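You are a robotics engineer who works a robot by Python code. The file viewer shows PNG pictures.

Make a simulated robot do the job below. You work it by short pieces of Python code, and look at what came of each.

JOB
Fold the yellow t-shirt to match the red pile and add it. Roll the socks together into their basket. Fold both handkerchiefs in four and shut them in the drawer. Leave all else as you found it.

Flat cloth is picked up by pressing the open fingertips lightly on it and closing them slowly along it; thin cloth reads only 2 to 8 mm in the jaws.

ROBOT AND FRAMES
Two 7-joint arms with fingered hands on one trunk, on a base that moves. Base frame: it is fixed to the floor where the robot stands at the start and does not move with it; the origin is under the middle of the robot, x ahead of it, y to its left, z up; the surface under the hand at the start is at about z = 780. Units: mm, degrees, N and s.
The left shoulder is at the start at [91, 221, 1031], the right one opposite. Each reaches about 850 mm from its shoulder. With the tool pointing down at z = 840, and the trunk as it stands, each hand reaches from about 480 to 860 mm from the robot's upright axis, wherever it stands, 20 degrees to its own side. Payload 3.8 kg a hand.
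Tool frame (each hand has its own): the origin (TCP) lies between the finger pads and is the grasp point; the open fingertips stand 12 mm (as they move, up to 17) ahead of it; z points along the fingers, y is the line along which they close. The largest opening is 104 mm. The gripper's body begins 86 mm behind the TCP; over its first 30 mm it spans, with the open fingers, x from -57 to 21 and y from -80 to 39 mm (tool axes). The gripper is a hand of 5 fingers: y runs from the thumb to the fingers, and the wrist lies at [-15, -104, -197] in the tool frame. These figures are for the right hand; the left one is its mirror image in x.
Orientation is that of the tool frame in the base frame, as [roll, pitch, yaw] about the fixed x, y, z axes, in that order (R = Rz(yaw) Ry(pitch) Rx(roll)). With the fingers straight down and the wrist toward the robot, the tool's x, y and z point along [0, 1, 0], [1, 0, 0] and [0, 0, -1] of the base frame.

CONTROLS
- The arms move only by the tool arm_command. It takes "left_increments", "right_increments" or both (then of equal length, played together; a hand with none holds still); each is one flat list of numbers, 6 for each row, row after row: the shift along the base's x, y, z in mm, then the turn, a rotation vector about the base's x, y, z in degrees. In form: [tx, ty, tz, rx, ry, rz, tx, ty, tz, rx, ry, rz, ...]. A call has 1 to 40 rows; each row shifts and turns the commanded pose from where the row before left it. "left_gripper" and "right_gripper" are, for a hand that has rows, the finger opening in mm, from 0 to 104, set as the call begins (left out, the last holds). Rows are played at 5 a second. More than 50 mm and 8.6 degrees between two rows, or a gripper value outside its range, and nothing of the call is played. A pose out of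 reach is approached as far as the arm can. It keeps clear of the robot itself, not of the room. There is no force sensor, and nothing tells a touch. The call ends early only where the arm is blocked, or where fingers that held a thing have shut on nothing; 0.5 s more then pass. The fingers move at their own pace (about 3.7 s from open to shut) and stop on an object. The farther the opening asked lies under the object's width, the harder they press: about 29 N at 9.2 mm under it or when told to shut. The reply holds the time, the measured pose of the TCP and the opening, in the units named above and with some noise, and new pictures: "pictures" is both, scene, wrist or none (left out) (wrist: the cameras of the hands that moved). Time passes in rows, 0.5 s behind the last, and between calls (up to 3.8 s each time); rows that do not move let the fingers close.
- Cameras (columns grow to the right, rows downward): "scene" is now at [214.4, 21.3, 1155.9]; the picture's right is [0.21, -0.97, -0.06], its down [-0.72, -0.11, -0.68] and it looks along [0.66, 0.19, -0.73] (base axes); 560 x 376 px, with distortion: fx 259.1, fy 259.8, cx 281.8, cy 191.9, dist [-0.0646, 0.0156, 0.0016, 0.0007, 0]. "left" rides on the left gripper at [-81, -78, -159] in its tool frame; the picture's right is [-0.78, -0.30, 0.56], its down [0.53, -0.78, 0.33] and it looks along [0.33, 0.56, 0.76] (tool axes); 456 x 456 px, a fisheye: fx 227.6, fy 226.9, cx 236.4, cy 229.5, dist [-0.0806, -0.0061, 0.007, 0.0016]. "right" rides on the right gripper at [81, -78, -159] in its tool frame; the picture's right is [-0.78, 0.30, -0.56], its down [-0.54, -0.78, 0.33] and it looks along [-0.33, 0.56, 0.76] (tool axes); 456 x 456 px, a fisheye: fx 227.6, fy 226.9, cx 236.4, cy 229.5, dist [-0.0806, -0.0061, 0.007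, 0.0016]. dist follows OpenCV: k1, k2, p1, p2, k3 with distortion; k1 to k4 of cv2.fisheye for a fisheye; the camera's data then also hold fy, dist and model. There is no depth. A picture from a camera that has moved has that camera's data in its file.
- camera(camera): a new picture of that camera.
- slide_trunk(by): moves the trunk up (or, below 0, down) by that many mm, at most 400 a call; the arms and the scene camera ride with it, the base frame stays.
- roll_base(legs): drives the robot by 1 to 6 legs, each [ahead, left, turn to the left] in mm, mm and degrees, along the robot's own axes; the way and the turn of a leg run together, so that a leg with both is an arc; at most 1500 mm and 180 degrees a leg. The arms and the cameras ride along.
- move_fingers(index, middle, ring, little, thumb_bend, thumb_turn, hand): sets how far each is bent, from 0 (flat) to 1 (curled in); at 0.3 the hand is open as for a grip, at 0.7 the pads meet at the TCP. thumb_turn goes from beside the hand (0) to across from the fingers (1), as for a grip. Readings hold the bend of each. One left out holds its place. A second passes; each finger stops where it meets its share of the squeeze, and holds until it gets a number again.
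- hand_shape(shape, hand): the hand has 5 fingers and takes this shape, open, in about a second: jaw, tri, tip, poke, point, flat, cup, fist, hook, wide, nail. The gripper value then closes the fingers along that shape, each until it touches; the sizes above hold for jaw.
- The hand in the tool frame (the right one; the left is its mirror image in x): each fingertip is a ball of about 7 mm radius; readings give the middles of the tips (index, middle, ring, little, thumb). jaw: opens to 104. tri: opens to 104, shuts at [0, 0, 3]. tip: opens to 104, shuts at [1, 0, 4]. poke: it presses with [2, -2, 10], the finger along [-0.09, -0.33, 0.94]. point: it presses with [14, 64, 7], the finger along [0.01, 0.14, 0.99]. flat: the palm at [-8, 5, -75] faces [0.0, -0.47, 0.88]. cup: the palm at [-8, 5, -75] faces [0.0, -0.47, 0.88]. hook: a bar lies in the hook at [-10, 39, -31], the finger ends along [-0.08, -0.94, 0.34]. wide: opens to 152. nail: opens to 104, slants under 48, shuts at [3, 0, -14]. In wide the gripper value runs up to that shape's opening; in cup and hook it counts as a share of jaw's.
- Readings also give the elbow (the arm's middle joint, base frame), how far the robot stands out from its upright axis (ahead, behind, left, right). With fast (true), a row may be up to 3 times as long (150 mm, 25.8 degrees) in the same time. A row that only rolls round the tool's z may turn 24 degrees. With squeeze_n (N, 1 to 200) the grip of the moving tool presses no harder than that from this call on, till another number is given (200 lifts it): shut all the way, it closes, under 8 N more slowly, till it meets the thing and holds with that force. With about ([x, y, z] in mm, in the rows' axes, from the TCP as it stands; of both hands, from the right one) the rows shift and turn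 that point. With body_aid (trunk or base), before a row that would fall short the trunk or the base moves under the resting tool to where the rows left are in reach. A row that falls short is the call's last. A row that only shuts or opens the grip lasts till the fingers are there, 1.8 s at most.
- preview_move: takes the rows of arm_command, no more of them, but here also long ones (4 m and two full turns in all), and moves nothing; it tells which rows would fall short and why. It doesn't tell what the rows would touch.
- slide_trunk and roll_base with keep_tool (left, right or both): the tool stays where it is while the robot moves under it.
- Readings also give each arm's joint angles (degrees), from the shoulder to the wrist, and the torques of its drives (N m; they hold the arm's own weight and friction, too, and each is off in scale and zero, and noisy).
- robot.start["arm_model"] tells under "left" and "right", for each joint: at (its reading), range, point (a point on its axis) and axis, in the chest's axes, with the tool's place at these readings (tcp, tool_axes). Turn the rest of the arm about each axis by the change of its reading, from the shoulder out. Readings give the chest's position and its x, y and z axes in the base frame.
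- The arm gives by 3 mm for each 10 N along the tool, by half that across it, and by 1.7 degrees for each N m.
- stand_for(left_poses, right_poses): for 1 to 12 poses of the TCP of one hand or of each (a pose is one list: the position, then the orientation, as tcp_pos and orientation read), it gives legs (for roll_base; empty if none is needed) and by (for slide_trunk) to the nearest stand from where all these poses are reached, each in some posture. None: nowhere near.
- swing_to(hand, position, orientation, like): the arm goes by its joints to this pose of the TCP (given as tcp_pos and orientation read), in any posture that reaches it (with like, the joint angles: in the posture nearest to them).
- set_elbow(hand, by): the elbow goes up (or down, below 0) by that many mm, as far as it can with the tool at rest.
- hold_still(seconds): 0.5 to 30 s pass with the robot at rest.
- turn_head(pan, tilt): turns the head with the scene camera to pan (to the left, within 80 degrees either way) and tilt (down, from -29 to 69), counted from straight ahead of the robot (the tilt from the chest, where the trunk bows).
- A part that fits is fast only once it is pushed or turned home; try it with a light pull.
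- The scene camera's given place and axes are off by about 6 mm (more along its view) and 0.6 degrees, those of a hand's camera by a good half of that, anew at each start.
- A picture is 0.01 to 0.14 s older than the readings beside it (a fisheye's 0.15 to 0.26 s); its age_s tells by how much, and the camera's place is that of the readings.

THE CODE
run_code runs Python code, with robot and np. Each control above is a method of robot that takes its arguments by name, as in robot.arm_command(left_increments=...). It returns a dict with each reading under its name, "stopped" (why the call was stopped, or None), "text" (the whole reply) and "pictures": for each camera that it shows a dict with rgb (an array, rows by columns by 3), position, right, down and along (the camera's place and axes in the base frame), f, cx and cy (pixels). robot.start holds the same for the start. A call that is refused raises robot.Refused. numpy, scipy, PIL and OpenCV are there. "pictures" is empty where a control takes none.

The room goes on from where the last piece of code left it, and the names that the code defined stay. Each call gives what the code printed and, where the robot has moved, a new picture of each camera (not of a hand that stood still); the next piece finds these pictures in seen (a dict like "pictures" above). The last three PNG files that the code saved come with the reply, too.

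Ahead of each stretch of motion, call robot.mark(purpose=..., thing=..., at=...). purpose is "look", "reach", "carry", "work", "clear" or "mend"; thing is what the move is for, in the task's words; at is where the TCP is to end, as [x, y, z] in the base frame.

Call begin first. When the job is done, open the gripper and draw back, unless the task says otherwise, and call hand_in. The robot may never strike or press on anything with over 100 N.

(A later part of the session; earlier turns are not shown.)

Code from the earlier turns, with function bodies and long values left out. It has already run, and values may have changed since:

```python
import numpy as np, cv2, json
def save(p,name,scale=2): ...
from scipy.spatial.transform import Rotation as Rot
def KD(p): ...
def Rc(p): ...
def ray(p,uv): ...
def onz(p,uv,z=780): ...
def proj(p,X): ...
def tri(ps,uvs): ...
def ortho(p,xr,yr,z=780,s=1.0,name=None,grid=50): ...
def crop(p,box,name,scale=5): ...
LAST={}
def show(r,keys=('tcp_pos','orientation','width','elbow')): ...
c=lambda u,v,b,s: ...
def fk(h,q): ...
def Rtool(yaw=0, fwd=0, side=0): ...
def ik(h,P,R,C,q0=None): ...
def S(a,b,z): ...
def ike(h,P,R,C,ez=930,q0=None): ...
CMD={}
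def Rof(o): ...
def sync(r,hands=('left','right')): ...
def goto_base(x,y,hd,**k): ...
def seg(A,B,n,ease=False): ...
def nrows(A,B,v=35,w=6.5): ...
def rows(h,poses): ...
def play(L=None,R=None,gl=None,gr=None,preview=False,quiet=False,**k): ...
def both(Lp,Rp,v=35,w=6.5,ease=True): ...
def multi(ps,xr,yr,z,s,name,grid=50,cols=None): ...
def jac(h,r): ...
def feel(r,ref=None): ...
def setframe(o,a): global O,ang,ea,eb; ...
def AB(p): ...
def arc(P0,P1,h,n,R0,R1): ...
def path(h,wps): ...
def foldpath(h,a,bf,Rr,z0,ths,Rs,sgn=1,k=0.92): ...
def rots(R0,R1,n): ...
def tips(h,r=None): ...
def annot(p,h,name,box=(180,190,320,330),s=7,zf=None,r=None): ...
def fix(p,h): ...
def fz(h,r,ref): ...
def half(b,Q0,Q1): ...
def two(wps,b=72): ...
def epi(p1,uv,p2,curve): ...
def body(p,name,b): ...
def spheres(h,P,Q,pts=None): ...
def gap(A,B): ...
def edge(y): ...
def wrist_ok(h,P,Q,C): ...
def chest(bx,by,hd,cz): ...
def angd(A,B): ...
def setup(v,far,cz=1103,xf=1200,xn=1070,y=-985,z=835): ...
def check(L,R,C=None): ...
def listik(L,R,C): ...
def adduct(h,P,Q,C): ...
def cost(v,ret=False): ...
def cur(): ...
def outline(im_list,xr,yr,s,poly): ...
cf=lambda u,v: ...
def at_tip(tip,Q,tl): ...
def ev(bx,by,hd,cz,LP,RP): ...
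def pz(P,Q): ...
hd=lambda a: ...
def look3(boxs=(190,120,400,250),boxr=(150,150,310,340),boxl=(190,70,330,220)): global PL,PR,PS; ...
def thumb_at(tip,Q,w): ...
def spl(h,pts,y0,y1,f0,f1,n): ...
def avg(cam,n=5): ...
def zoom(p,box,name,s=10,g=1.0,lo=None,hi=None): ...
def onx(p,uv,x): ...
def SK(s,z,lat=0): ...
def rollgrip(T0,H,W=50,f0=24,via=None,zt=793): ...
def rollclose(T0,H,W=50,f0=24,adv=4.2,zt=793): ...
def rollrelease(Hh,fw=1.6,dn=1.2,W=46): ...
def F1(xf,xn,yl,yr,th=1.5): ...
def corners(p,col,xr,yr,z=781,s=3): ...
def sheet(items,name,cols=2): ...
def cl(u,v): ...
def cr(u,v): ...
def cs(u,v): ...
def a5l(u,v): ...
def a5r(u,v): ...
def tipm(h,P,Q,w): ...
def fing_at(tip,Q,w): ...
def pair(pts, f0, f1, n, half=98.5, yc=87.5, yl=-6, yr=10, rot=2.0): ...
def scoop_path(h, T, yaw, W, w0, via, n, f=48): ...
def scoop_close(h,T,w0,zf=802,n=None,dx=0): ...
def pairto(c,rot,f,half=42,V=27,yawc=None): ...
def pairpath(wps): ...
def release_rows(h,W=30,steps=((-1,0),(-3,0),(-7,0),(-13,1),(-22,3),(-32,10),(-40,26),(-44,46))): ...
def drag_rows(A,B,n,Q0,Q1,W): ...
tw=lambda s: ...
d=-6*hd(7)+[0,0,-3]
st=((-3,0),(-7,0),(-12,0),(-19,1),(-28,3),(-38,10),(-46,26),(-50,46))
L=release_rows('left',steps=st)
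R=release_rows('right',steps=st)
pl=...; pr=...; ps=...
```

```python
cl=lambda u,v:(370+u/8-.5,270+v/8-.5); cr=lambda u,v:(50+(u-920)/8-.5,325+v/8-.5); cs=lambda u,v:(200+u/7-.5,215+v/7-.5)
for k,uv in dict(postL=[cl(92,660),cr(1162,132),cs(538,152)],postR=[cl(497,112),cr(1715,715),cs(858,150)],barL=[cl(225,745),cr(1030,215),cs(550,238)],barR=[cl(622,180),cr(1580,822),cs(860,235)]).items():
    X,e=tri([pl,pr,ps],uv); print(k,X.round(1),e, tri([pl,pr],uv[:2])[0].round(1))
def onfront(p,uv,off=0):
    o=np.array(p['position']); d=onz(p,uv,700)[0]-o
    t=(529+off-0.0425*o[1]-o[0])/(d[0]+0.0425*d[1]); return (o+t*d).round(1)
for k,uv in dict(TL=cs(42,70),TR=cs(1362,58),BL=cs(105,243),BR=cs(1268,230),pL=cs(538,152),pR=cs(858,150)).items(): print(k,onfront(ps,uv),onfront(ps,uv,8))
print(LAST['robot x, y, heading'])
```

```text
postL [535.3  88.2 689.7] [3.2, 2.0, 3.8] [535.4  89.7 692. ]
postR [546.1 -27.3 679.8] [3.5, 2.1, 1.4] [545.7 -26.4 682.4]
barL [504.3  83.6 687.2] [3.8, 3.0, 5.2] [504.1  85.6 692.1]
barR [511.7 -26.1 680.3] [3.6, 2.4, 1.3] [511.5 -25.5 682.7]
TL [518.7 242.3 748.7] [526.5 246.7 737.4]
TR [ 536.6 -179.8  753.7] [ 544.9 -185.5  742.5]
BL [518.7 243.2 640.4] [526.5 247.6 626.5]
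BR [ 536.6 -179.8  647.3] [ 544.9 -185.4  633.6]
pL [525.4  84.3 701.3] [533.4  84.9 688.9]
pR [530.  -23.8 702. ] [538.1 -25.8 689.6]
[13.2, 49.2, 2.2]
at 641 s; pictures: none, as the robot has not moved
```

```python
W=56; Qa=Rtool(-4,38,0); Qb=Rtool(19,38,0)
TL=np.array([640,96,794.]); TR=np.array([637,-152,794.5])
def thumb_path(h,pts,Q,w0,W,n):
    from scipy.interpolate import PchipInterpolator
    P0,Q0=CMD[h]; th0=P0+Q0@[0,-w0/2-7.5,3]; P=np.array([th0]+[np.array(v,float) for v in pts]); d=np.r_[0,np.cumsum(np.linalg.norm(np.diff(P,axis=0),axis=1))]
    cs_=PchipInterpolator(d/d[-1],P); rv=Rot.from_matrix(Q@Q0.T).as_rotvec(); out=[]
    for i in range(1,n+1):
        t=i/n; s=0.6*t+0.4*(3*t*t-2*t**3); w=w0+np.clip(W-w0,-5.6*i,5.6*i); Qi=Rot.from_rotvec(rv*min(1,i/max(1,n-1))).as_matrix()@Q0
        out.append((thumb_at(cs_(s),Qi,w),Qi))
    return out
L=thumb_path('left',[(622,120,842),TL+[0,0,14]],Qa,30,W,7); R=thumb_path('right',[(615,-60,850),(634,-138,835),TR+[0,0,14]],Qb,30,W,7)
robot.mark(purpose='reach',thing='both handkerchiefs',at=L[-1][0].round().tolist())
g=check(L,R); q=play(L,R,preview=True)
if g>3 and 'every row' in q['text']:
    r=play(L,R,gl=W,gr=W,quiet=True); ref2=dict(LAST)
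    r=play(path('left',[(thumb_at(TL+[0,0,5],Qa,W),Qa,1),(thumb_at(TL,Qa,W),Qa,1)]),path('right',[(thumb_at(TR+[0,0,5],Qb,W),Qb,1),(thumb_at(TR,Qb,W),Qb,1)]),quiet=True); feel(r,ref2); print(tips('left')[4],tips('right')[4])
```

```text
gaps [54, 55, 60, 70, 78, 77, 80] min elbow z [ 906 1034] ik err 0
every row is in reach
left fingertips at the last pose, as now bent (base frame): [[685.0, 88.0, 843.0], [686.0, 105.0, 843.0], [685.0, 121.0, 845.0], [680.0, 137.0, 858.0], [649.0, 96.0, 816.0]]
right fingertips at the last pose, as now bent (base frame): [[679.0, -131.0, 844.0], [685.0, -147.0, 844.0], [689.0, -164.0, 847.0], [688.0, -179.0, 858.0], [647.0, -148.0, 817.0]]
left cmd [666.1  94.2 818.2] err [-1.   0.4 -0.3] w 55.7 tipz [  3.8   4.5   1.9 -12.1   3.3] tau [9.91, -1.05, 6.35, 3.69, -0.68, 0.27, 0.05] F~[-1.5  0.6  1.2]
right cmd [ 661.7 -143.5  818.7] err [0.9 0.4 1.4] w 54.5 tipz [  3.6   3.7   1.2 -11.8   3. ] tau [10.83, 4.29, 7.17, 2.31, -0.5, -0.27, -0.05] F~[ 0.5  0.3 -0.8]
[638.83465118  96.14223644 793.39749078] [ 637.20383284 -152.28206818  795.35683291]
at 644 s; pictures: scene, right, left
```

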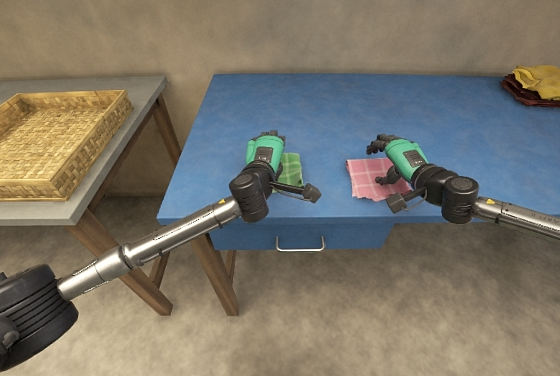

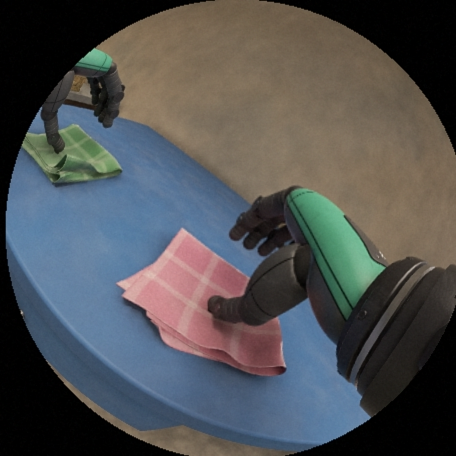

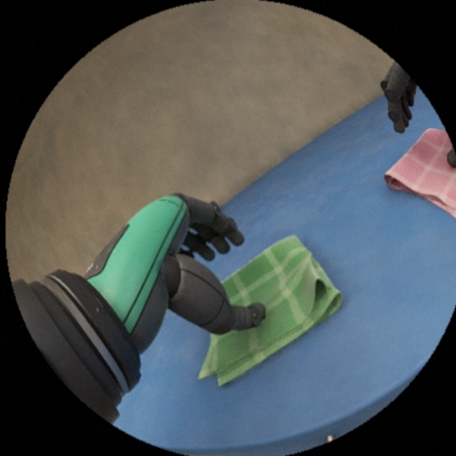

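```python
robot.mark(purpose='carry',thing='both handkerchiefs',at=[566,133,815])
TL=np.array([640,96,790.]); TR=np.array([637,-152,791.5]); EL=np.array([540,135,790.]); ER=np.array([548,-85,791.5])
Qa1=Rtool(-8,40,0); Qb1=Rtool(11,40,0)
Ld=drag_rows(TL,EL,6,Qa,Qa1,W); Rd=drag_rows(TR,ER,6,Qb,Qb1,W); print(check(Ld,Rd))
r=play([(thumb_at(TL,Qa,W),Qa)]+Ld[:2],[(thumb_at(TR,Qb,W),Qb)]+Rd[:2],quiet=True); feel(r,ref2)
pl=avg('left',2); pr=avg('right',2)
sheet([(pl,(180,220,360,400),5),(pr,(110,215,300,400),5)],'z3')
```

```text
gaps [74, 67, 60, 54, 48, 42] min elbow z [ 900 1006] ik err 0
42
left cmd [632.4 106.6 814.5] err [-1.2  0.9  1.3] w 54.5 tipz [  3.8   4.5   1.9 -12.1   3.1] tau [8.51, -0.18, 5.32, 3.16, -0.3, 0.12, -0.09] F~[-0.1 -0.1  3.2]
right cmd [ 632.1 -122.4  816. ] err [0.1 0.6 2. ] w 54.2 tipz [  3.6   3.7   1.2 -11.8   3.4] tau [8.52, 4.51, 5.57, 2.73, -0.44, 0.03, -0.11] F~[4.1 0.9 0.8]
at 645 s; pictures: scene, right, left, z3.png
```

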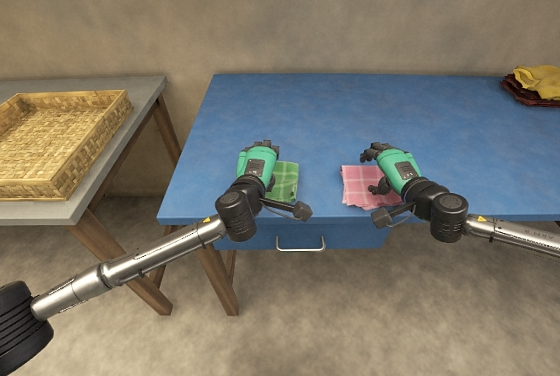

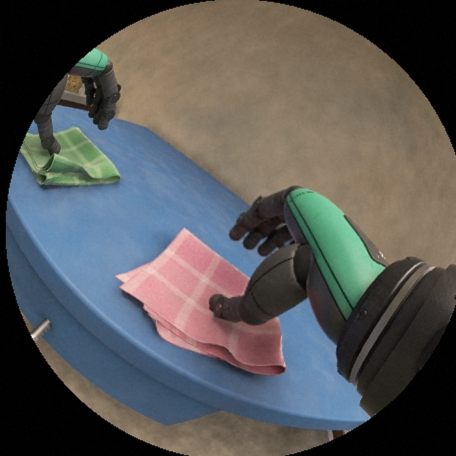

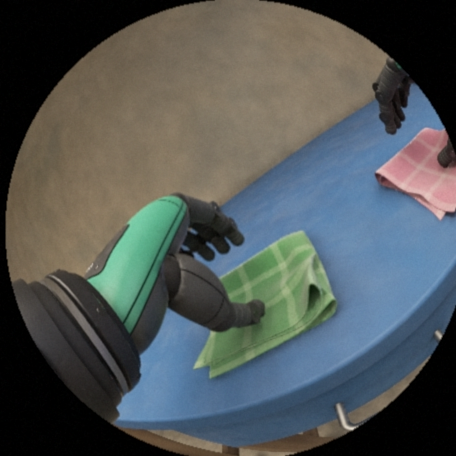

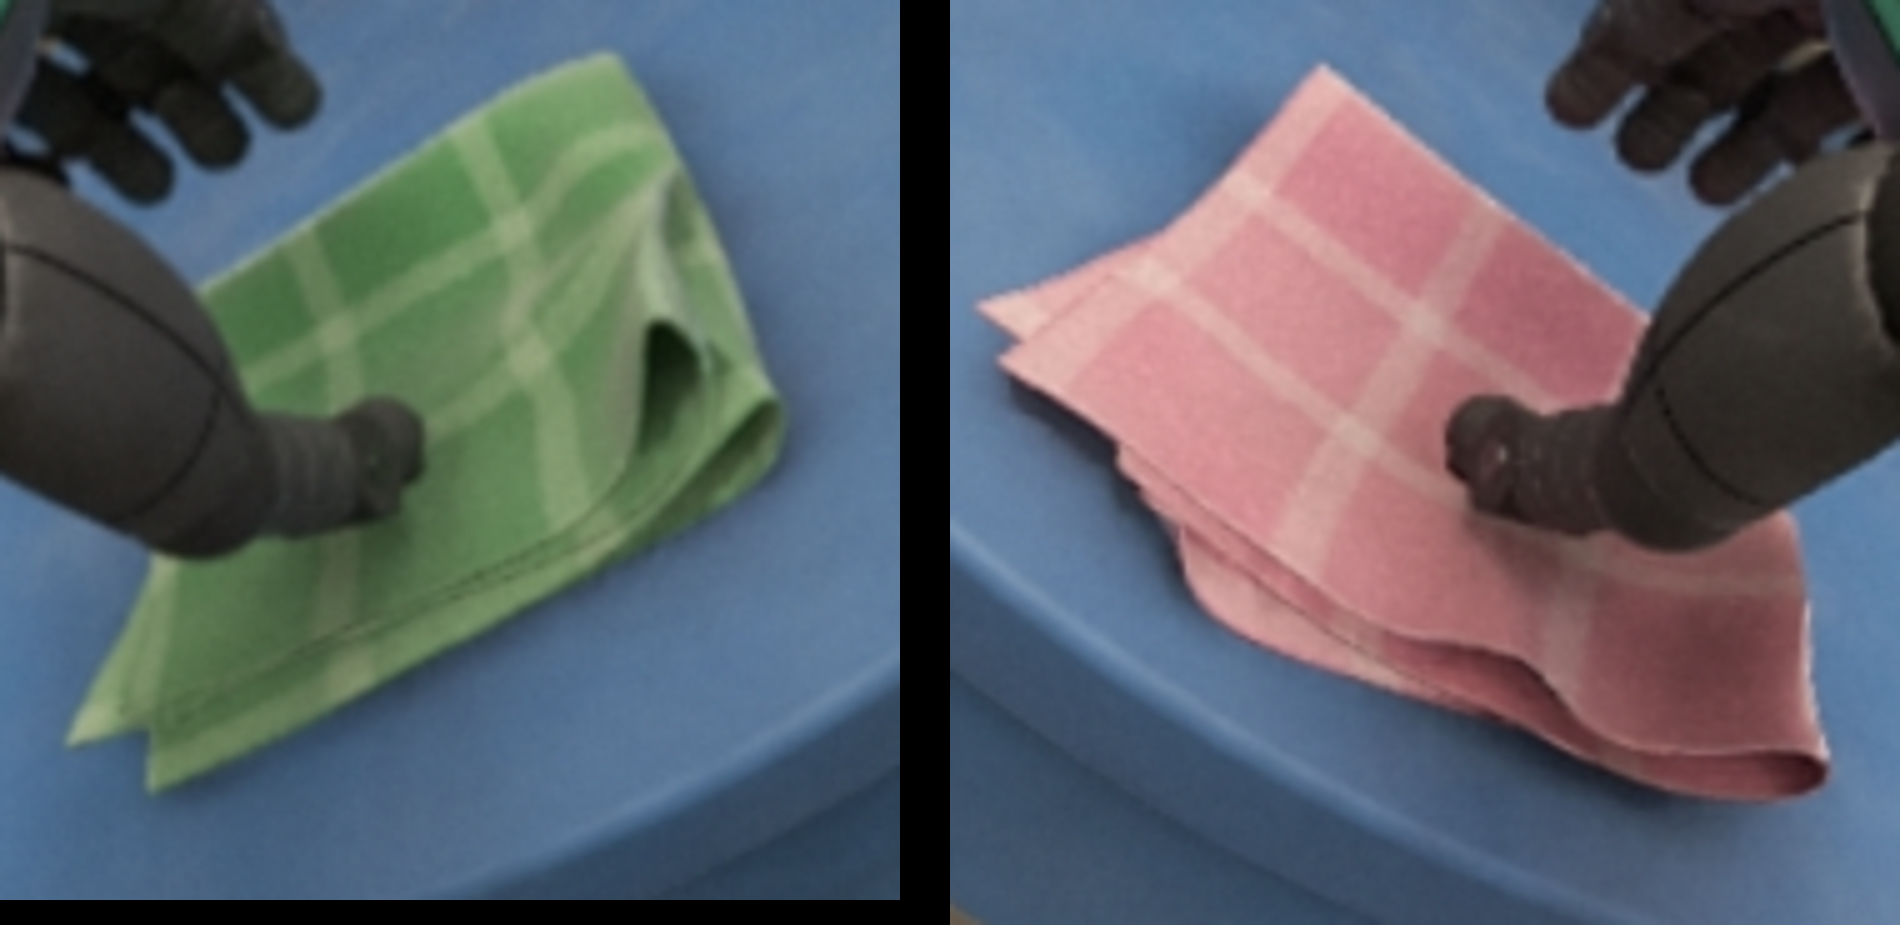

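```python
r=play(Ld[2:],Rd[2:],quiet=True); feel(r,ref2)
ps=avg('scene',3); pl=avg('left',3); pr=avg('right',3)
multi([ps,pl,pr],(470,660),(-180,230),783,2.6,'m',cols=1,grid=20)
```

```text
left cmd [565.  131.5 815.1] err [-0.5  0.4  2. ] w 56.0 tipz [  3.8   4.5   1.9 -12.1   1.9] tau [6.2, 1.26, 4.64, 3.31, -0.18, 0.02, -0.11] F~[ 5.3 -2.5  3.3]
right cmd [572.8 -80.2 816.6] err [-0.   0.2  2.5] w 56.5 tipz [  3.6   3.7   1.2 -11.8   2.1] tau [6.17, 3.17, 3.96, 3.2, -0.35, 0.05, -0.07] F~[6.2 0.2 2.2]
at 647 s; pictures: scene, right, left, m.png
```

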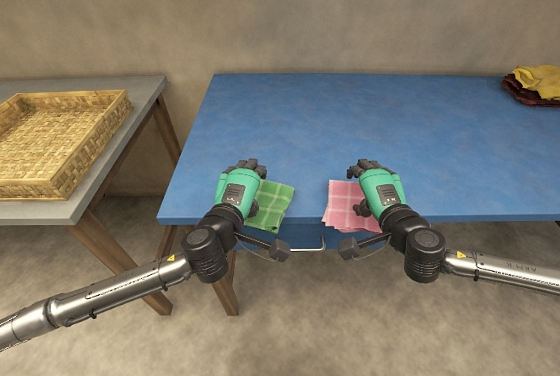

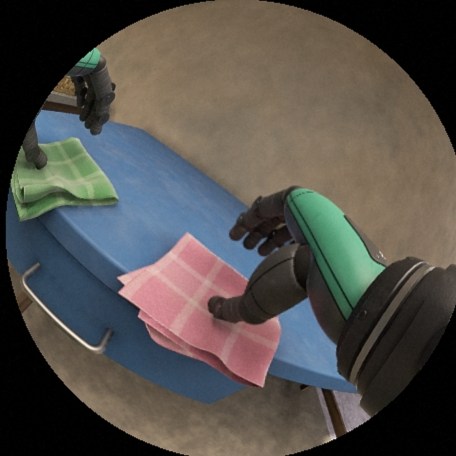

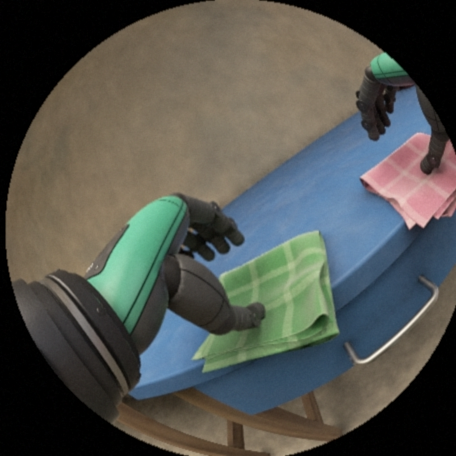

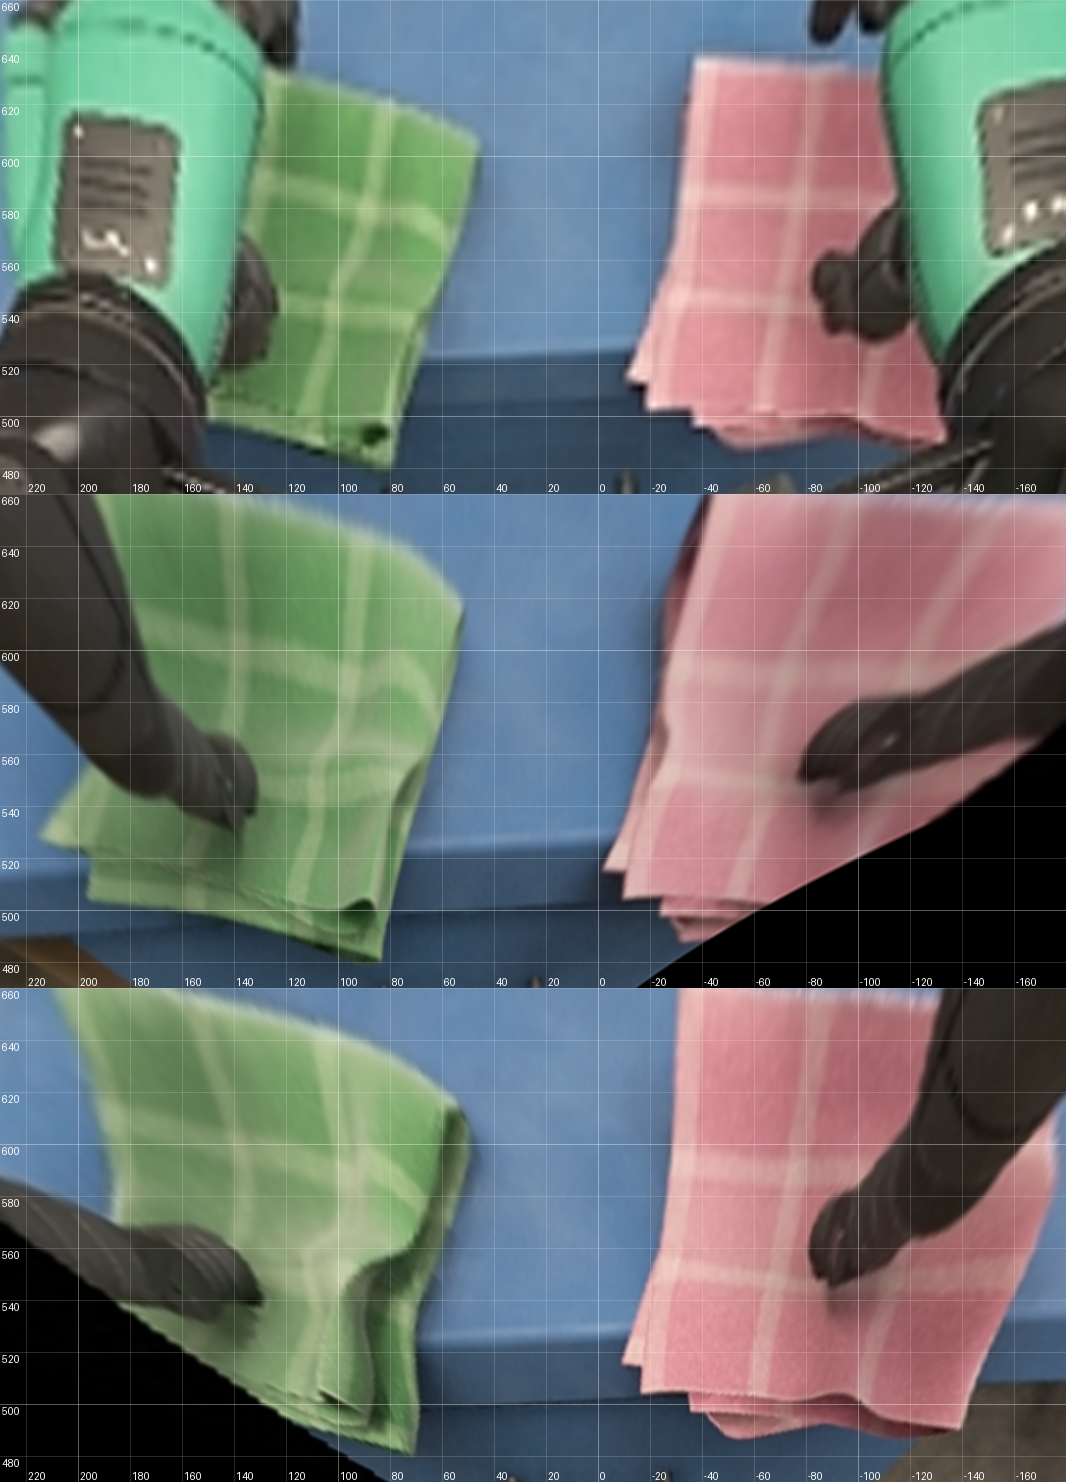

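```python
ps=avg('scene'); pl=avg('left'); pr=avg('right')
sheet([(ps,(0,0,560,376),3)],'a',1)
sheet([(pl,(0,0,456,456),2),(pr,(0,0,456,456),2)],'b',2)
print(LAST)
```

```text
{'stopped': None, 'time': 646.4, 'left_tcp_pos': [564.5, 131.9, 817.1], 'left_orientation': [139.9, 0.0, 82.2], 'left_width': 56.0, 'left_shape': 'jaw', 'left_bend': [0.49, 0.48, 0.48, 0.48, 0.5, 1.0], 'left_fingertips': [[-6.0, 33.7, 3.8], [10.7, 34.9, 4.5], [27.0, 35.2, 1.9], [43.8, 37.7, -12.1], [-0.1, -36.2, 1.9]], 'left_joint angles': [42.4, 43.1, -64.0, 119.9, -26.6, -57.4, 77.9], 'left_joint torques': [6.2, 1.26, 4.64, 3.31, -0.18, 0.02, -0.11], 'left_elbow': [196.0, 459.1, 905.0], 'right_tcp_pos': [572.8, -80.0, 819.1], 'right_orientation': [140.2, 0.2, 101.0], 'right_width': 56.5, 'right_shape': 'jaw', 'right_bend': [0.49, 0.49, 0.49, 0.49, 0.48, 1.0], 'right_fingertips': [[6.2, 35.3, 3.6], [-10.6, 35.3, 3.7], [-27.7, 35.2, 1.2], [-42.2, 37.5, -11.8], [0.1, -36.1, 2.1]], 'right_joint angles': [66.8, 63.5, -89.4, 124.1, -25.6, -54.3, 99.9], 'right_joint torques': [6.17, 3.17, 3.96, 3.2, -0.35, 0.05, -0.07], 'right_elbow': [228.0, -410.9, 1007.9], 'trunk travel left (down, up)': [-180.0, 277.0], 'robot x, y, heading': [13.2, 49.2, 2.2], 'stands out': [600.0, 360.0, 470.0, 530.0], 'chest position': [41.7, 51.7, 1104.2], 'chest axes': [[0.9793, 0.038, -0.199], [-0.0388, 0.9992, -0.0003], [0.1988, 0.008, 0.98]], 'head pan, tilt': [0.1, 36.1], "left joints allow a turn about the tool's z of": [90.0, -130.0], "right joints allow a turn about the tool's z of": [110.0, -310.0], 'cut short': 'leg 1'}
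at 647 s; pictures: a.png, b.png
```

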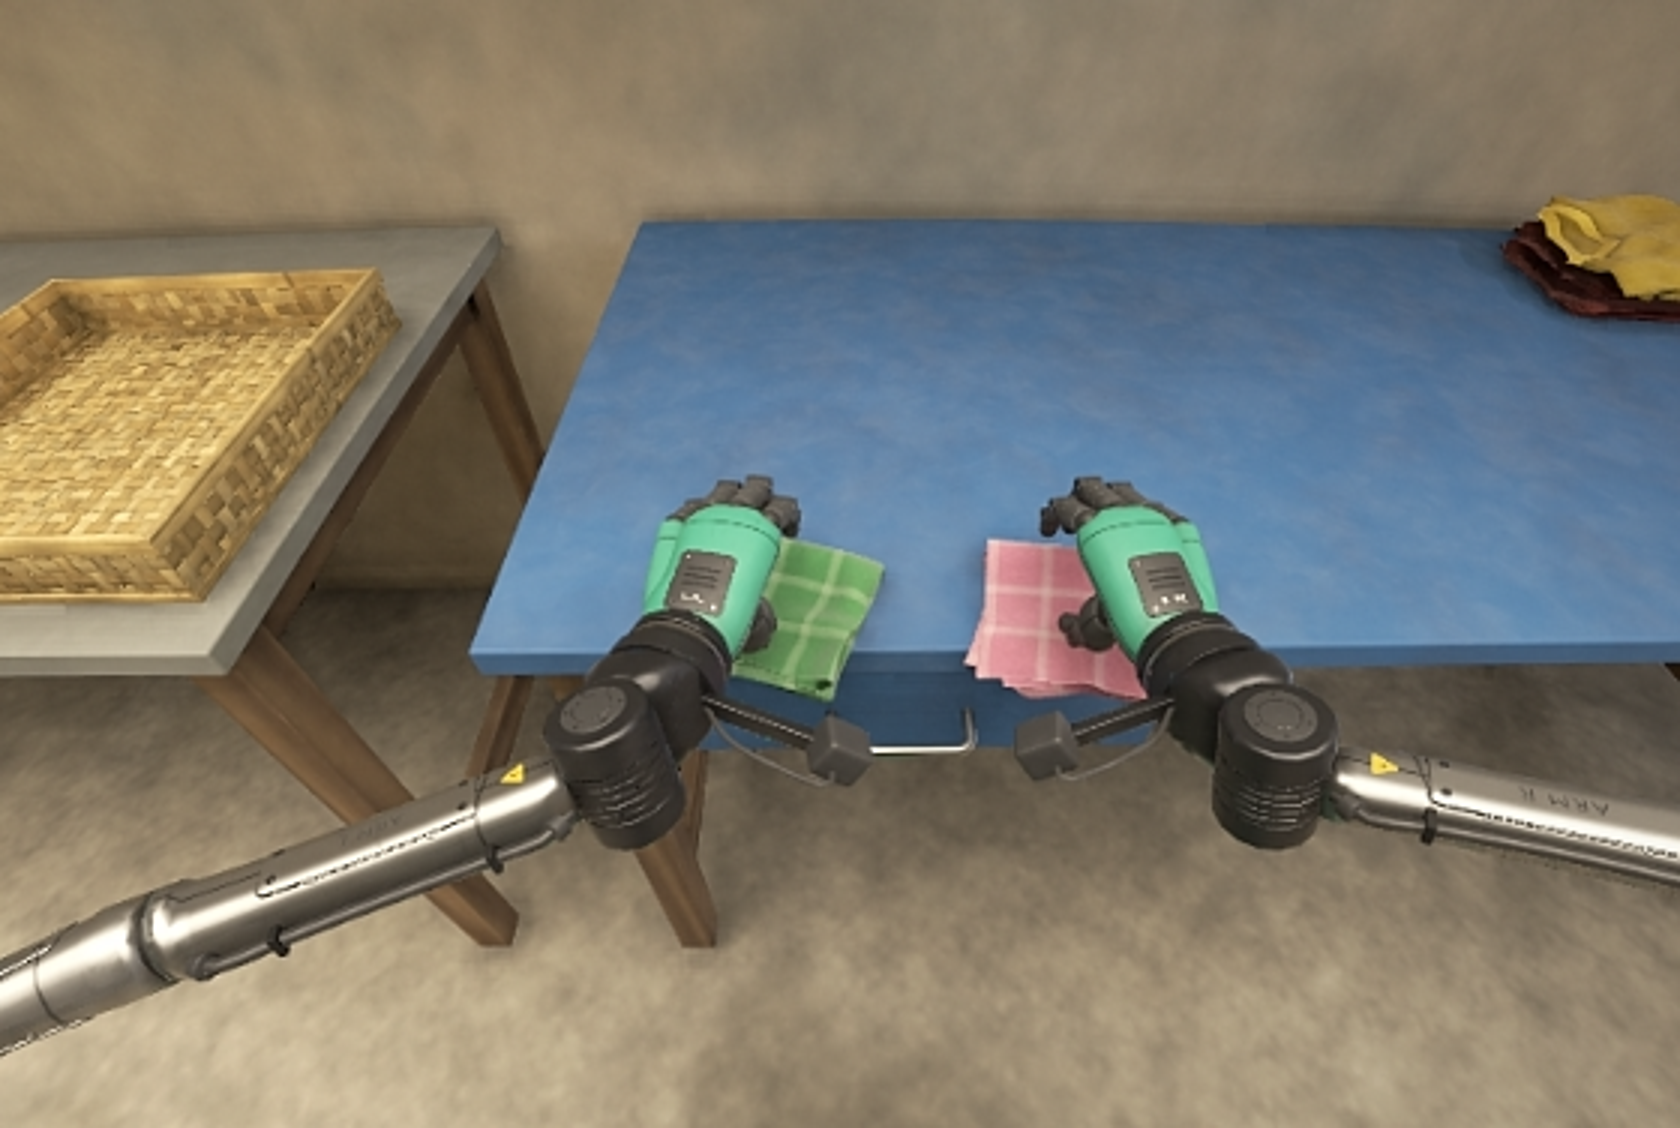

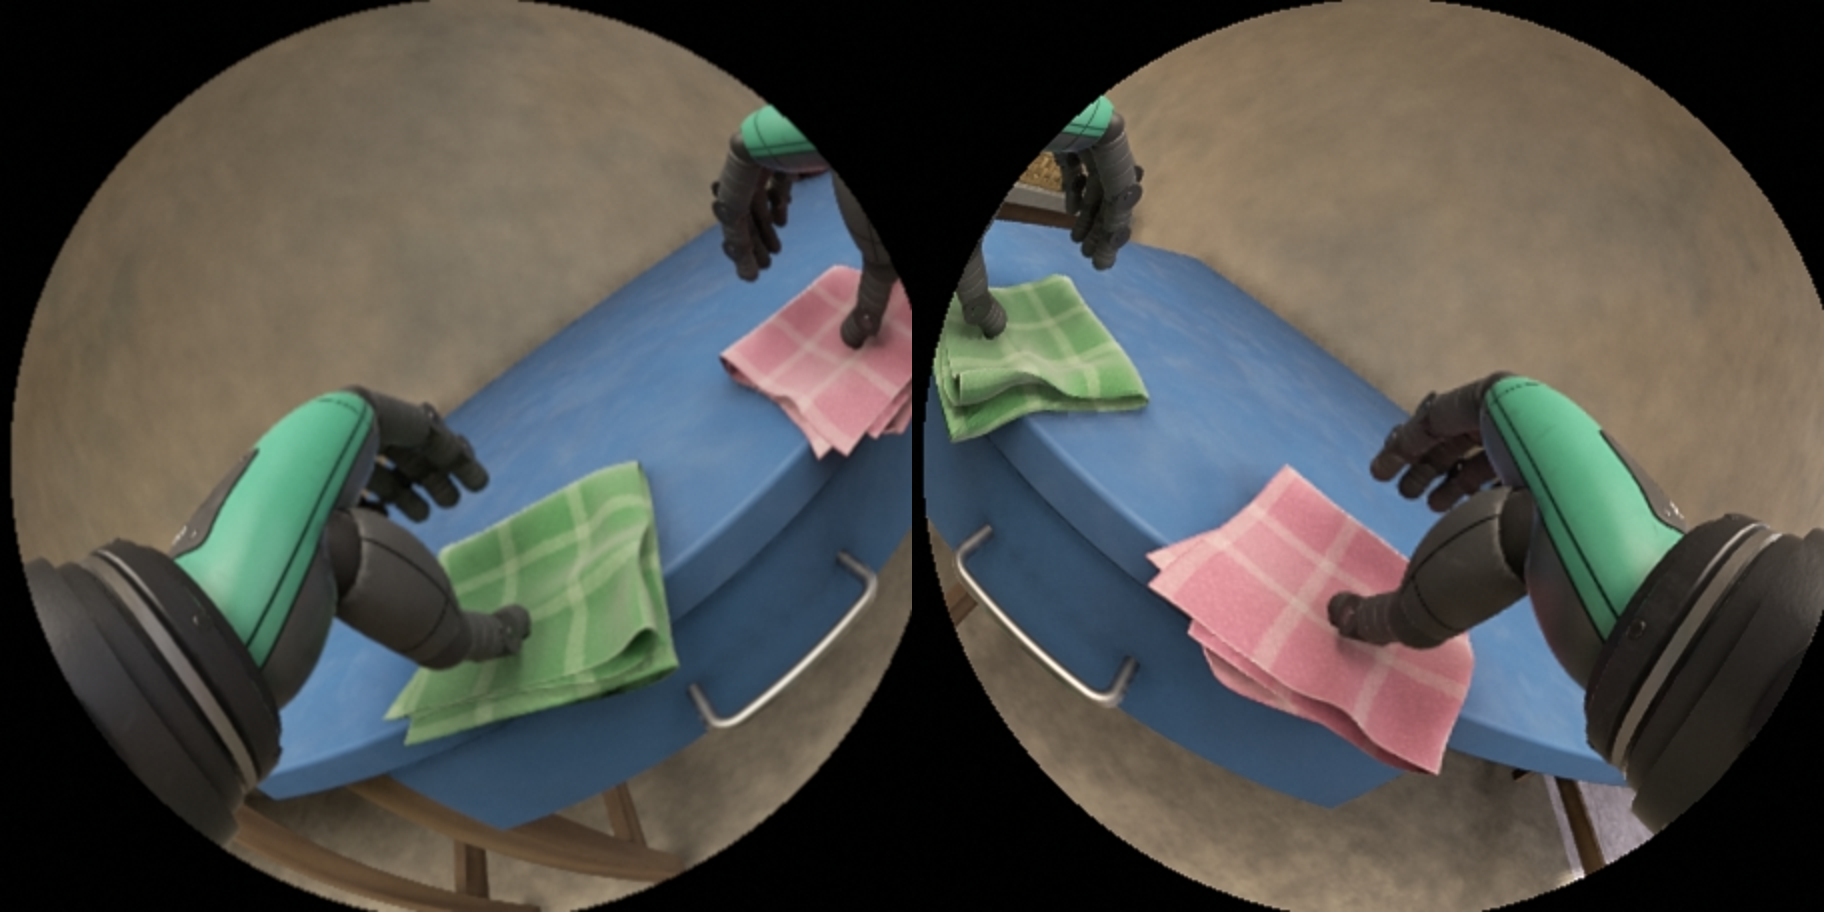

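```python
print(tri([pl,pr],[(361,361),(25,277.5)]), tri([pl,pr,ps],[(436,291),(99,350),(322.7,249.3)]))
print(tri([pl,pr],[(347.5,344),(37.5,265)]), tri([pl,pr],[(421,278),(109.5,331)]))
multi([pl,pr,ps],(450,660),(-170,240),785,2,'a',grid=20,cols=2)
for bx in(-130,-170):
    ev(bx,43,2.2,1104,[(np.array([535,115,779]),Rtool(-6,48,0))],[(np.array([514,41,680]),Rtool(3,58,0)),(np.array([384,36,680]),Rtool(3,58,0)),(np.array([244,30,680]),Rtool(3,58,0)),(np.array([535,-75,779]),Rtool(10,48,0))])
```

```text
(array([505.22208526,  84.20029993, 688.27123208]), [0.2, 0.2]) (array([512.07647889, -25.09463575, 678.91846122]), [4.0, 1.1, 4.5])
(array([535.65942387,  89.33157569, 686.60929349]), [1.2, 1.2]) (array([544.08541387, -22.56555931, 682.7410026 ]), [1.8, 1.8])
--- -130 43 2.2 1104
l [535 115 779] [ 48.  28. -65.  89. -44. -44.  93.] e 0 w 130 ad -26 el [ 96. 387. 887.]
r [514  41 680] [ 58.  14. -99.  62. -55. -69. 129.] e 0 w 54 ad -9 el [ 155. -211.  893.]
r [384  36 680] [  51.   24. -103.   87.  -60.  -85.  120.] e 0 w 125 ad -20 el [ 120. -263.  877.]
r [244  30 680] [  41.   27. -111.  100.  -70. -101.  114.] e 0 w 171 ad -25 el [  76. -280.  855.]
r [535 -75 779] [ 72.  46. -96.  95. -40. -50. 119.] e 0 w 152 ad -41 el [ 145. -359.  983.]
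--- -170 43 2.2 1104
l [535 115 779] [ 52.  23. -64.  78. -44. -39.  95.] e 0 w 97 ad -21 el [ 77. 366. 894.]
r [514  41 680] [  60.    9. -100.   50.  -54.  -64.  135.] e 0 w 28 ad -3 el [ 124. -182.  900.]
r [384  36 680] [  54.   22. -103.   81.  -57.  -82.  123.] e 0 w 106 ad -17 el [  95. -252.  885.]
r [244  30 680] [  46.   27. -110.   98.  -65.  -98.  116.] e 0 w 163 ad -24 el [  54. -278.  864.]
r [535 -75 779] [ 75.  42. -97.  85. -40. -45. 122.] e 0 w 119 ad -36 el [ 123. -339.  986.]
at 647 s; pictures: a.png
```

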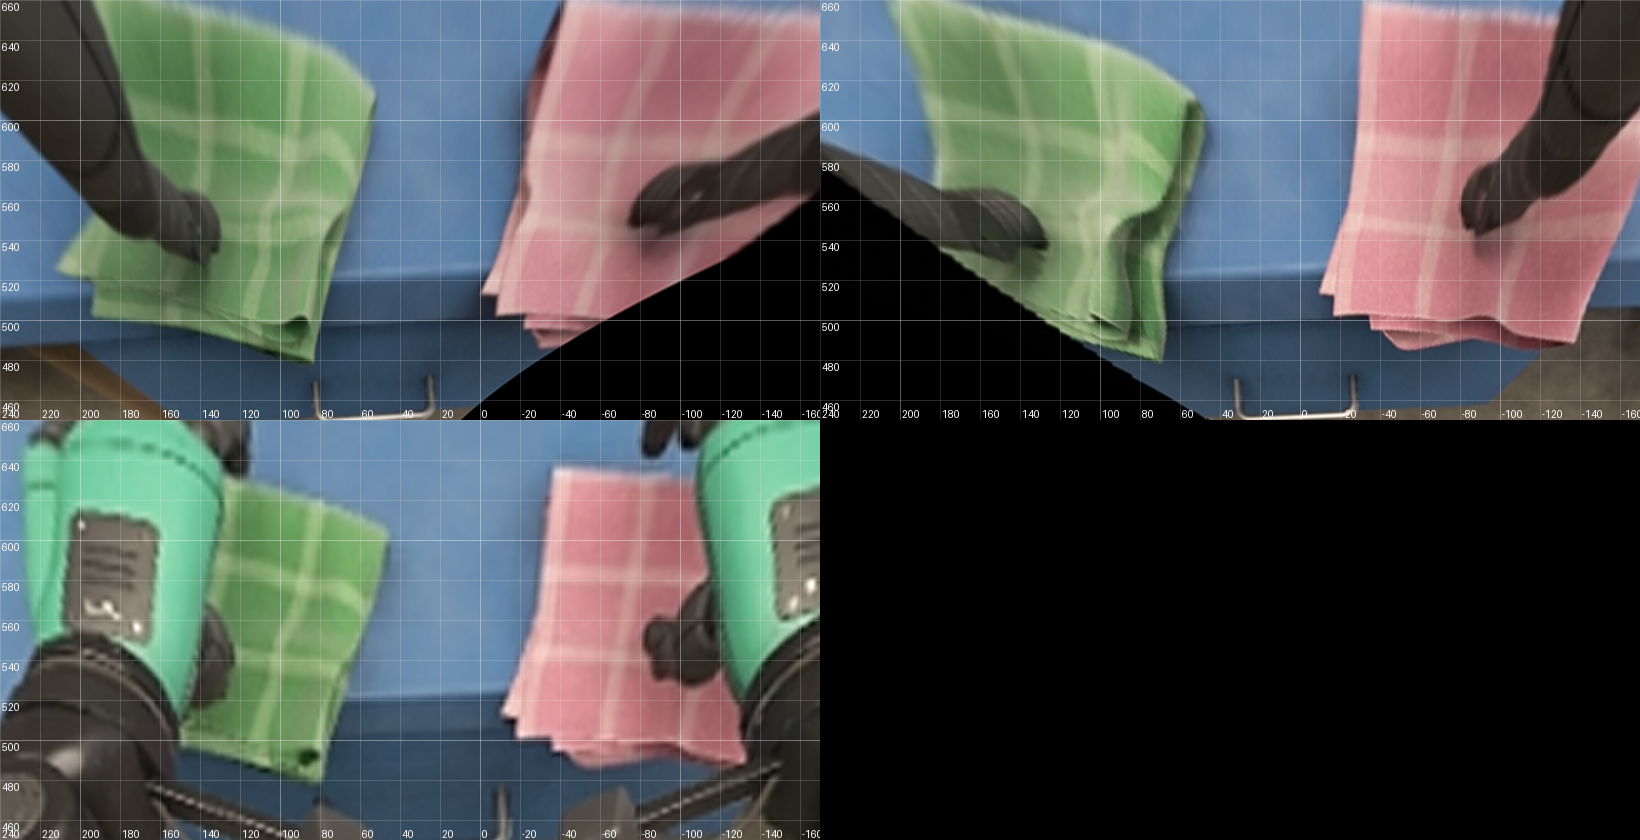

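```python
PL,QL=CMD['left']; PR,QR=CMD['right']
robot.mark(purpose='work',thing='green handkerchief',at=(PL+[-7,0,0]).round().tolist())
r=play(L=path('left',[(PL+[-7,0,0],QL,2)]),quiet=True)
PL=CMD['left'][0]
L=path('left',[(PL+[0,0,8],QL,1),(PL+[-2,4,30],QL,1),(PL+[-2,22,62],Rtool(-6,44,0),2)])
R=path('right',[(PR+[0,0,8],QR,1),(PR+[-2,0,30],QR,1),(PR+[-6,0,50],Rtool(9,44,0),2)])
check(L,R)
robot.mark(purpose='clear',thing='handkerchiefs',at=L[-1][0].round().tolist())
r=play(L,R,quiet=True)
robot.mark(purpose='reach',thing='drawer handle',at=(R[-1][0]+[-170,-7,0]).round().tolist())
r=goto_base(-157,43,2.2)
```

```text
gaps [42, 46, 50, 53] min elbow z [ 906 1010] ik err 0
t 651.3 stopped: None
  left [384.9, 142.6, 877.0] [136.1, 0.1, 83.4] 56.0 [23.1, 473.1, 923.7]
  right [394.1, -91.0, 867.3] [136.1, 0.1, 98.3] 56.3 [49.1, -425.1, 1019.8]
  base [-157.4, 43.7, 1.7] chest [-129.0, 45.1, 1103.4] [-179.0, 278.0]
at 651 s; pictures: scene, right, left
```

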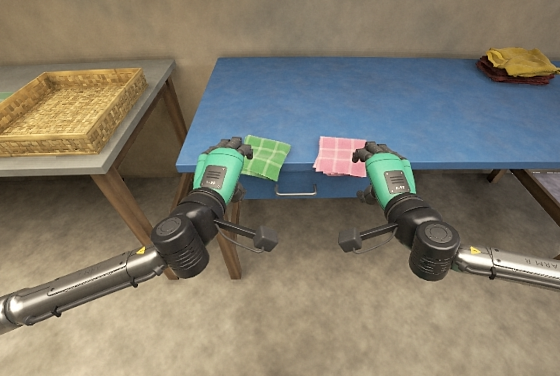

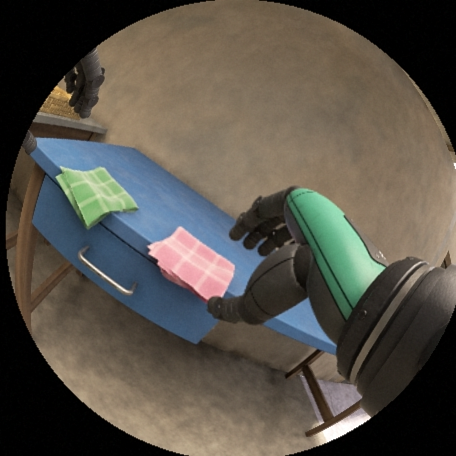

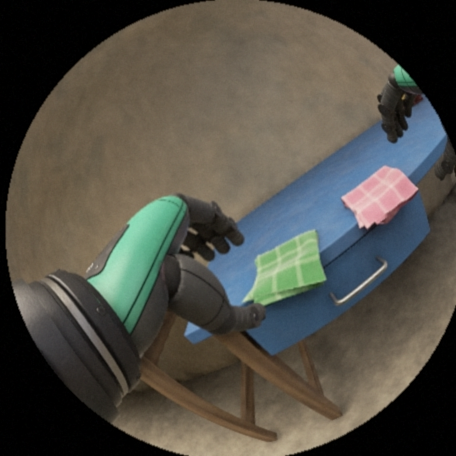

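```python
ps2=avg('scene'); pl2=avg('left'); pr2=avg('right')
sheet([(ps2,(220,120,380,220),5),(pl2,(240,160,440,360),4),(pr2,(20,150,240,350),4)],'a',2)
Qh=Rtool(3,58,0); bar=np.array([507.5,30,685.])
G=bar+Qh@[11,0,10]; print(G)
pre=G-Qh[:,2]*0+[-52,-2,4]
R=spl('right',[(410,-45,765),pre],8.3,3,46,58,10)
check(None,R)
r=play(R=R+seg(R[-1],(G,Qh),3)+seg((G,Qh),(G-hd(2.4)*270,Qh),6),preview=True)
check(None,R+seg(R[-1],(G,Qh),3)+seg((G,Qh),(G-hd(2.4)*270,Qh),6))
```

```text
[515.39316324  41.42875896 679.70080736]
gaps [51, 55, 64, 77, 91, 107, 124, 127, 131, 139] min elbow z [924 885] ik err 0
right hand would fall short: row 19 (row 19: the arm would meet the robot's body; short by 24.0 mm and 0.0 degrees; the last pose is in reach with the trunk moved by -100.0 mm; with body_aid the robot looks for a place from which the rows are in reach)
right fingertips at the last pose, as now bent (base frame): [[267.0, 37.0, 707.0], [268.0, 20.0, 707.0], [266.0, 3.0, 709.0], [257.0, -11.0, 718.0], [229.0, 29.0, 648.0]]
gaps [51, 55, 64, 77, 91, 107, 124, 127, 131, 139, 136, 135, 135, 141, 141, 144, 147, 150, 151] min elbow z [924 855] ik err 0
at 651 s; pictures: scene, a.png
```

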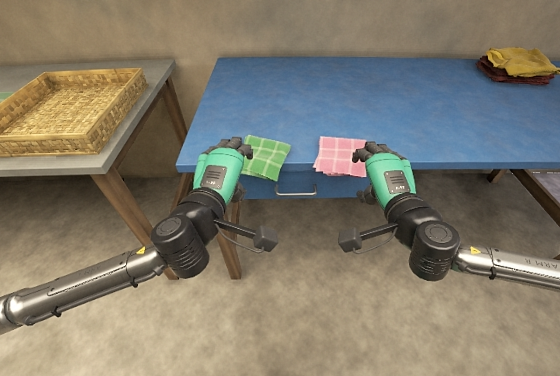

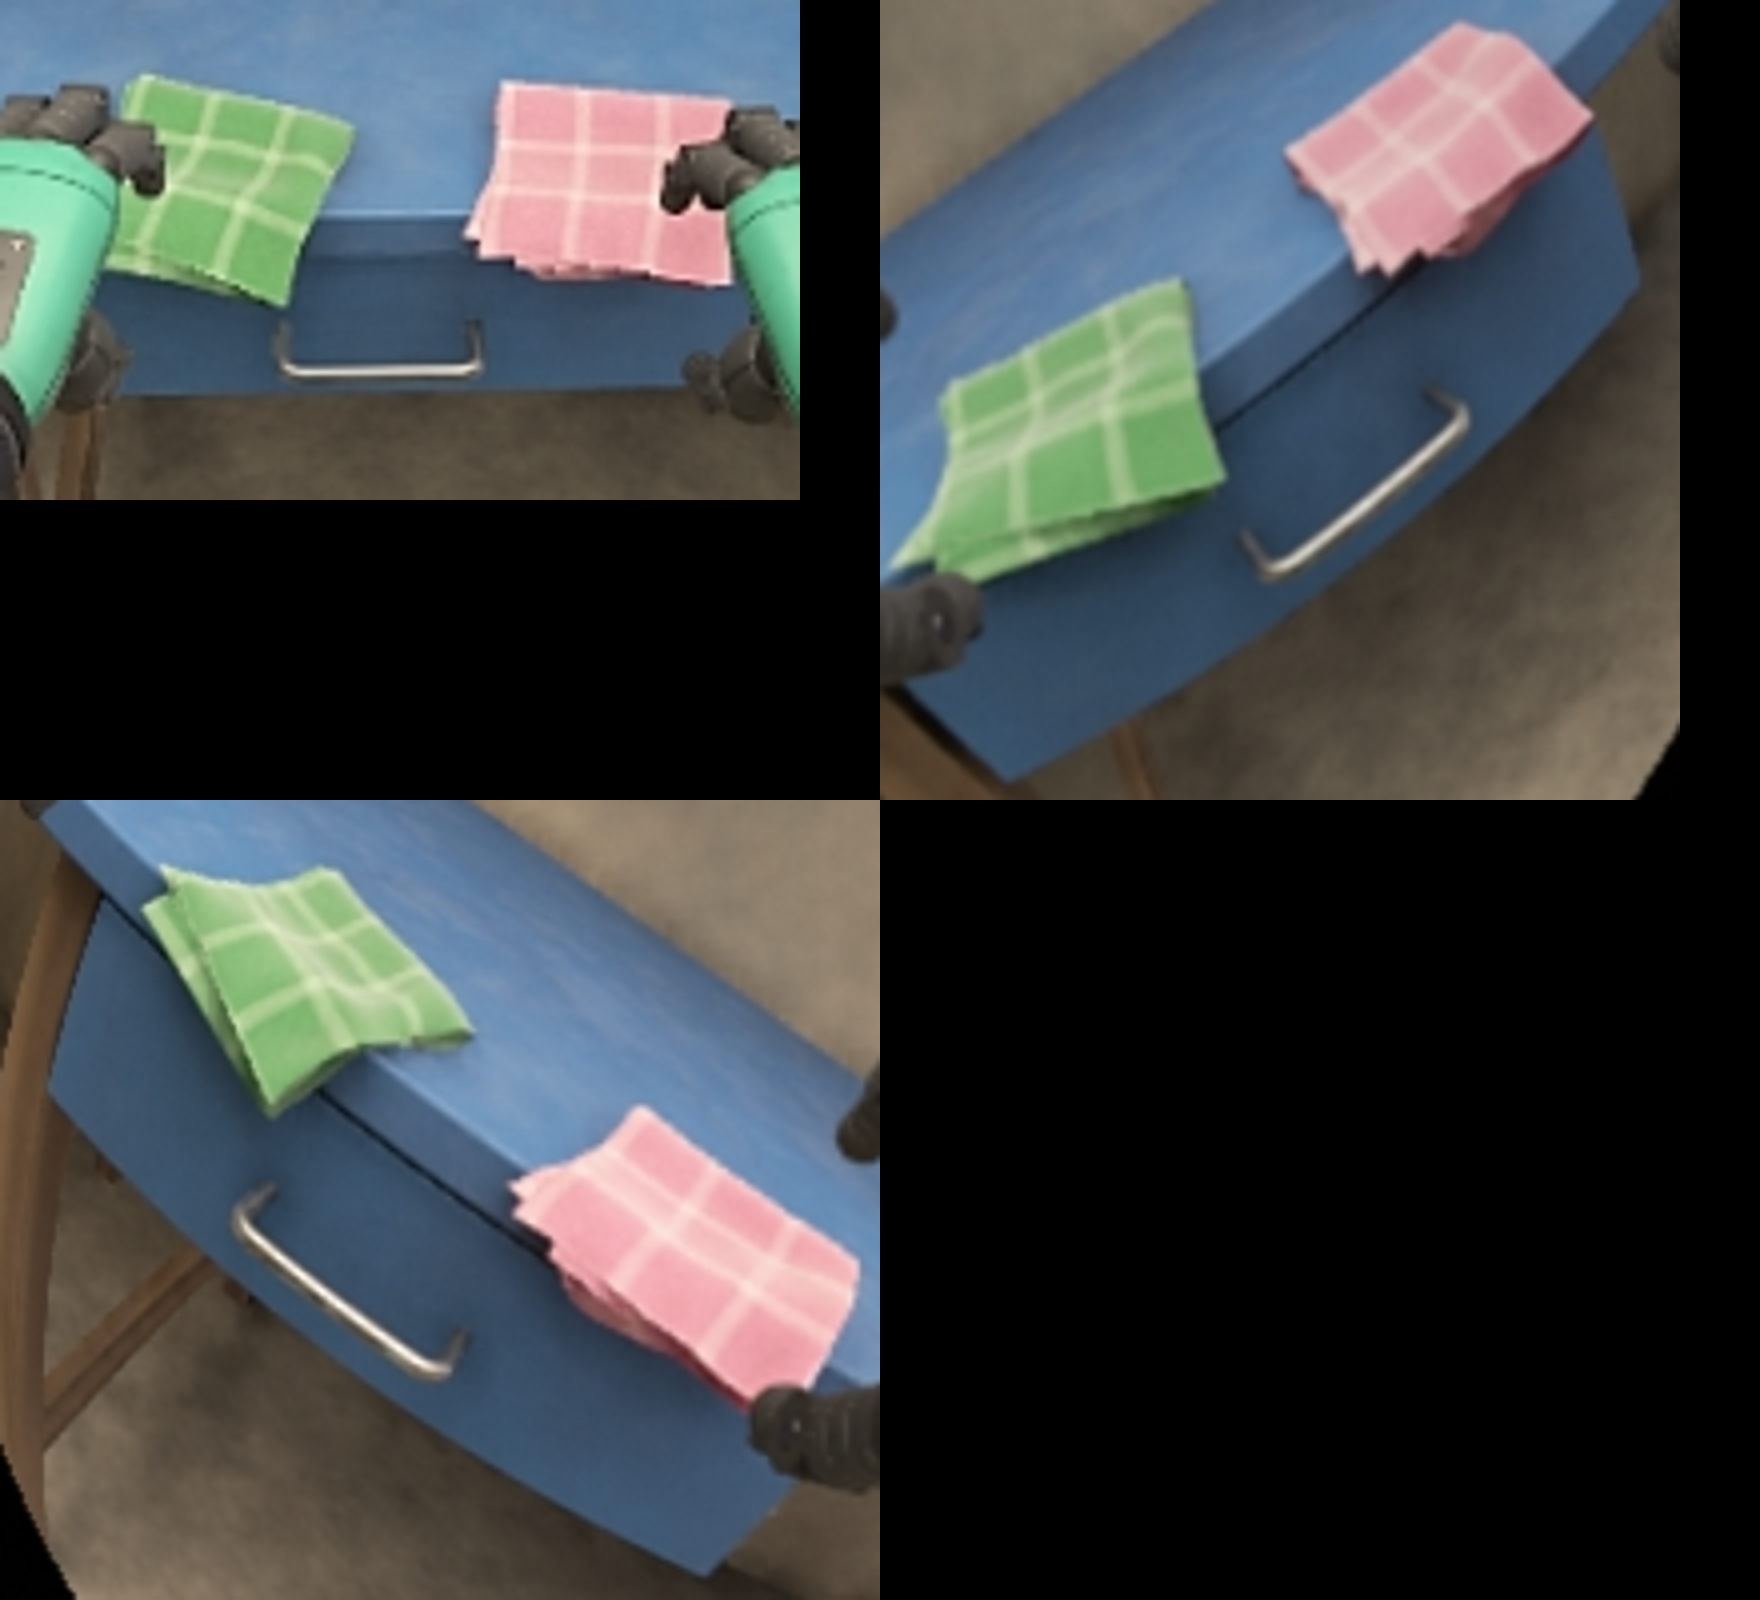

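```python
a=tri([ps2,pl2,pr2],[(277.2,194),(337.5,303),(80.8,254.5)]); b=tri([ps2,pl2,pr2],[(315.6,193.6),(385.5,263.8),(130,292.5)]); print(a,b)
print(tri([pl2,pr2],[(337.5,303),(80.8,254.5)]),tri([pl2,pr2],[(385.5,263.8),(130,292.5)]))
Qh=Rtool(2.5,56,0); bar=np.array([507.5,30,685.])
G=bar+Qh@[11,0,6]; pre=G-Qh[:,2]*42; print(G,pre)
R=spl('right',[(418,-35,775),pre],8.3,2.5,46,56,9)
check(None,R); r=play(R=R,preview=True)
if 'every row' in r['text']:
    robot.mark(purpose='reach',thing='drawer handle',at=G.round().tolist())
    r=play(R=R,gr=34)
    pr3=avg('right'); ps3=avg('scene'); pl3=avg('left')
    sheet([(ps3,(230,130,370,260),6),(pr3,(100,140,380,360),3),(pl3,(260,180,440,380),4)],'a',2)
```

```text
(array([504.29912835,  82.82178435, 687.81874681]), [7.3, 8.5, 2.9]) (array([513.48420941, -25.07502099, 684.2457474 ]), [7.8, 7.9, 1.2])
(array([534.18308931,  91.21657706, 666.47560605]), [1.3, 1.3]) (array([534.88458904, -25.4924106 , 670.70489076]), [2.3, 2.3])
[511.98967781  41.2065031  681.64484258] [477.20324029  39.68769444 705.13094452]
gaps [47, 48, 55, 67, 83, 100, 101, 102, 108] min elbow z [924 896] ik err 0
every row is in reach
right fingertips at the last pose, as now bent (base frame): [[500.0, 47.0, 732.0], [500.0, 30.0, 732.0], [499.0, 13.0, 734.0], [490.0, -2.0, 743.0], [459.0, 39.0, 674.0]]
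t 653.5 stopped: None
  left [384.6, 142.9, 877.4] [136.1, 0.2, 83.3] 56.0 [23.1, 473.1, 923.7]
  right [477.1, 40.4, 705.4] [123.8, -0.1, 92.5] 34.5 [120.0, -235.0, 894.0]
  base [-157.3, 43.8, 1.7] chest [-129.4, 45.5, 1103.2] [-179.0, 278.0]
at 653 s; pictures: scene, right, a.png
```

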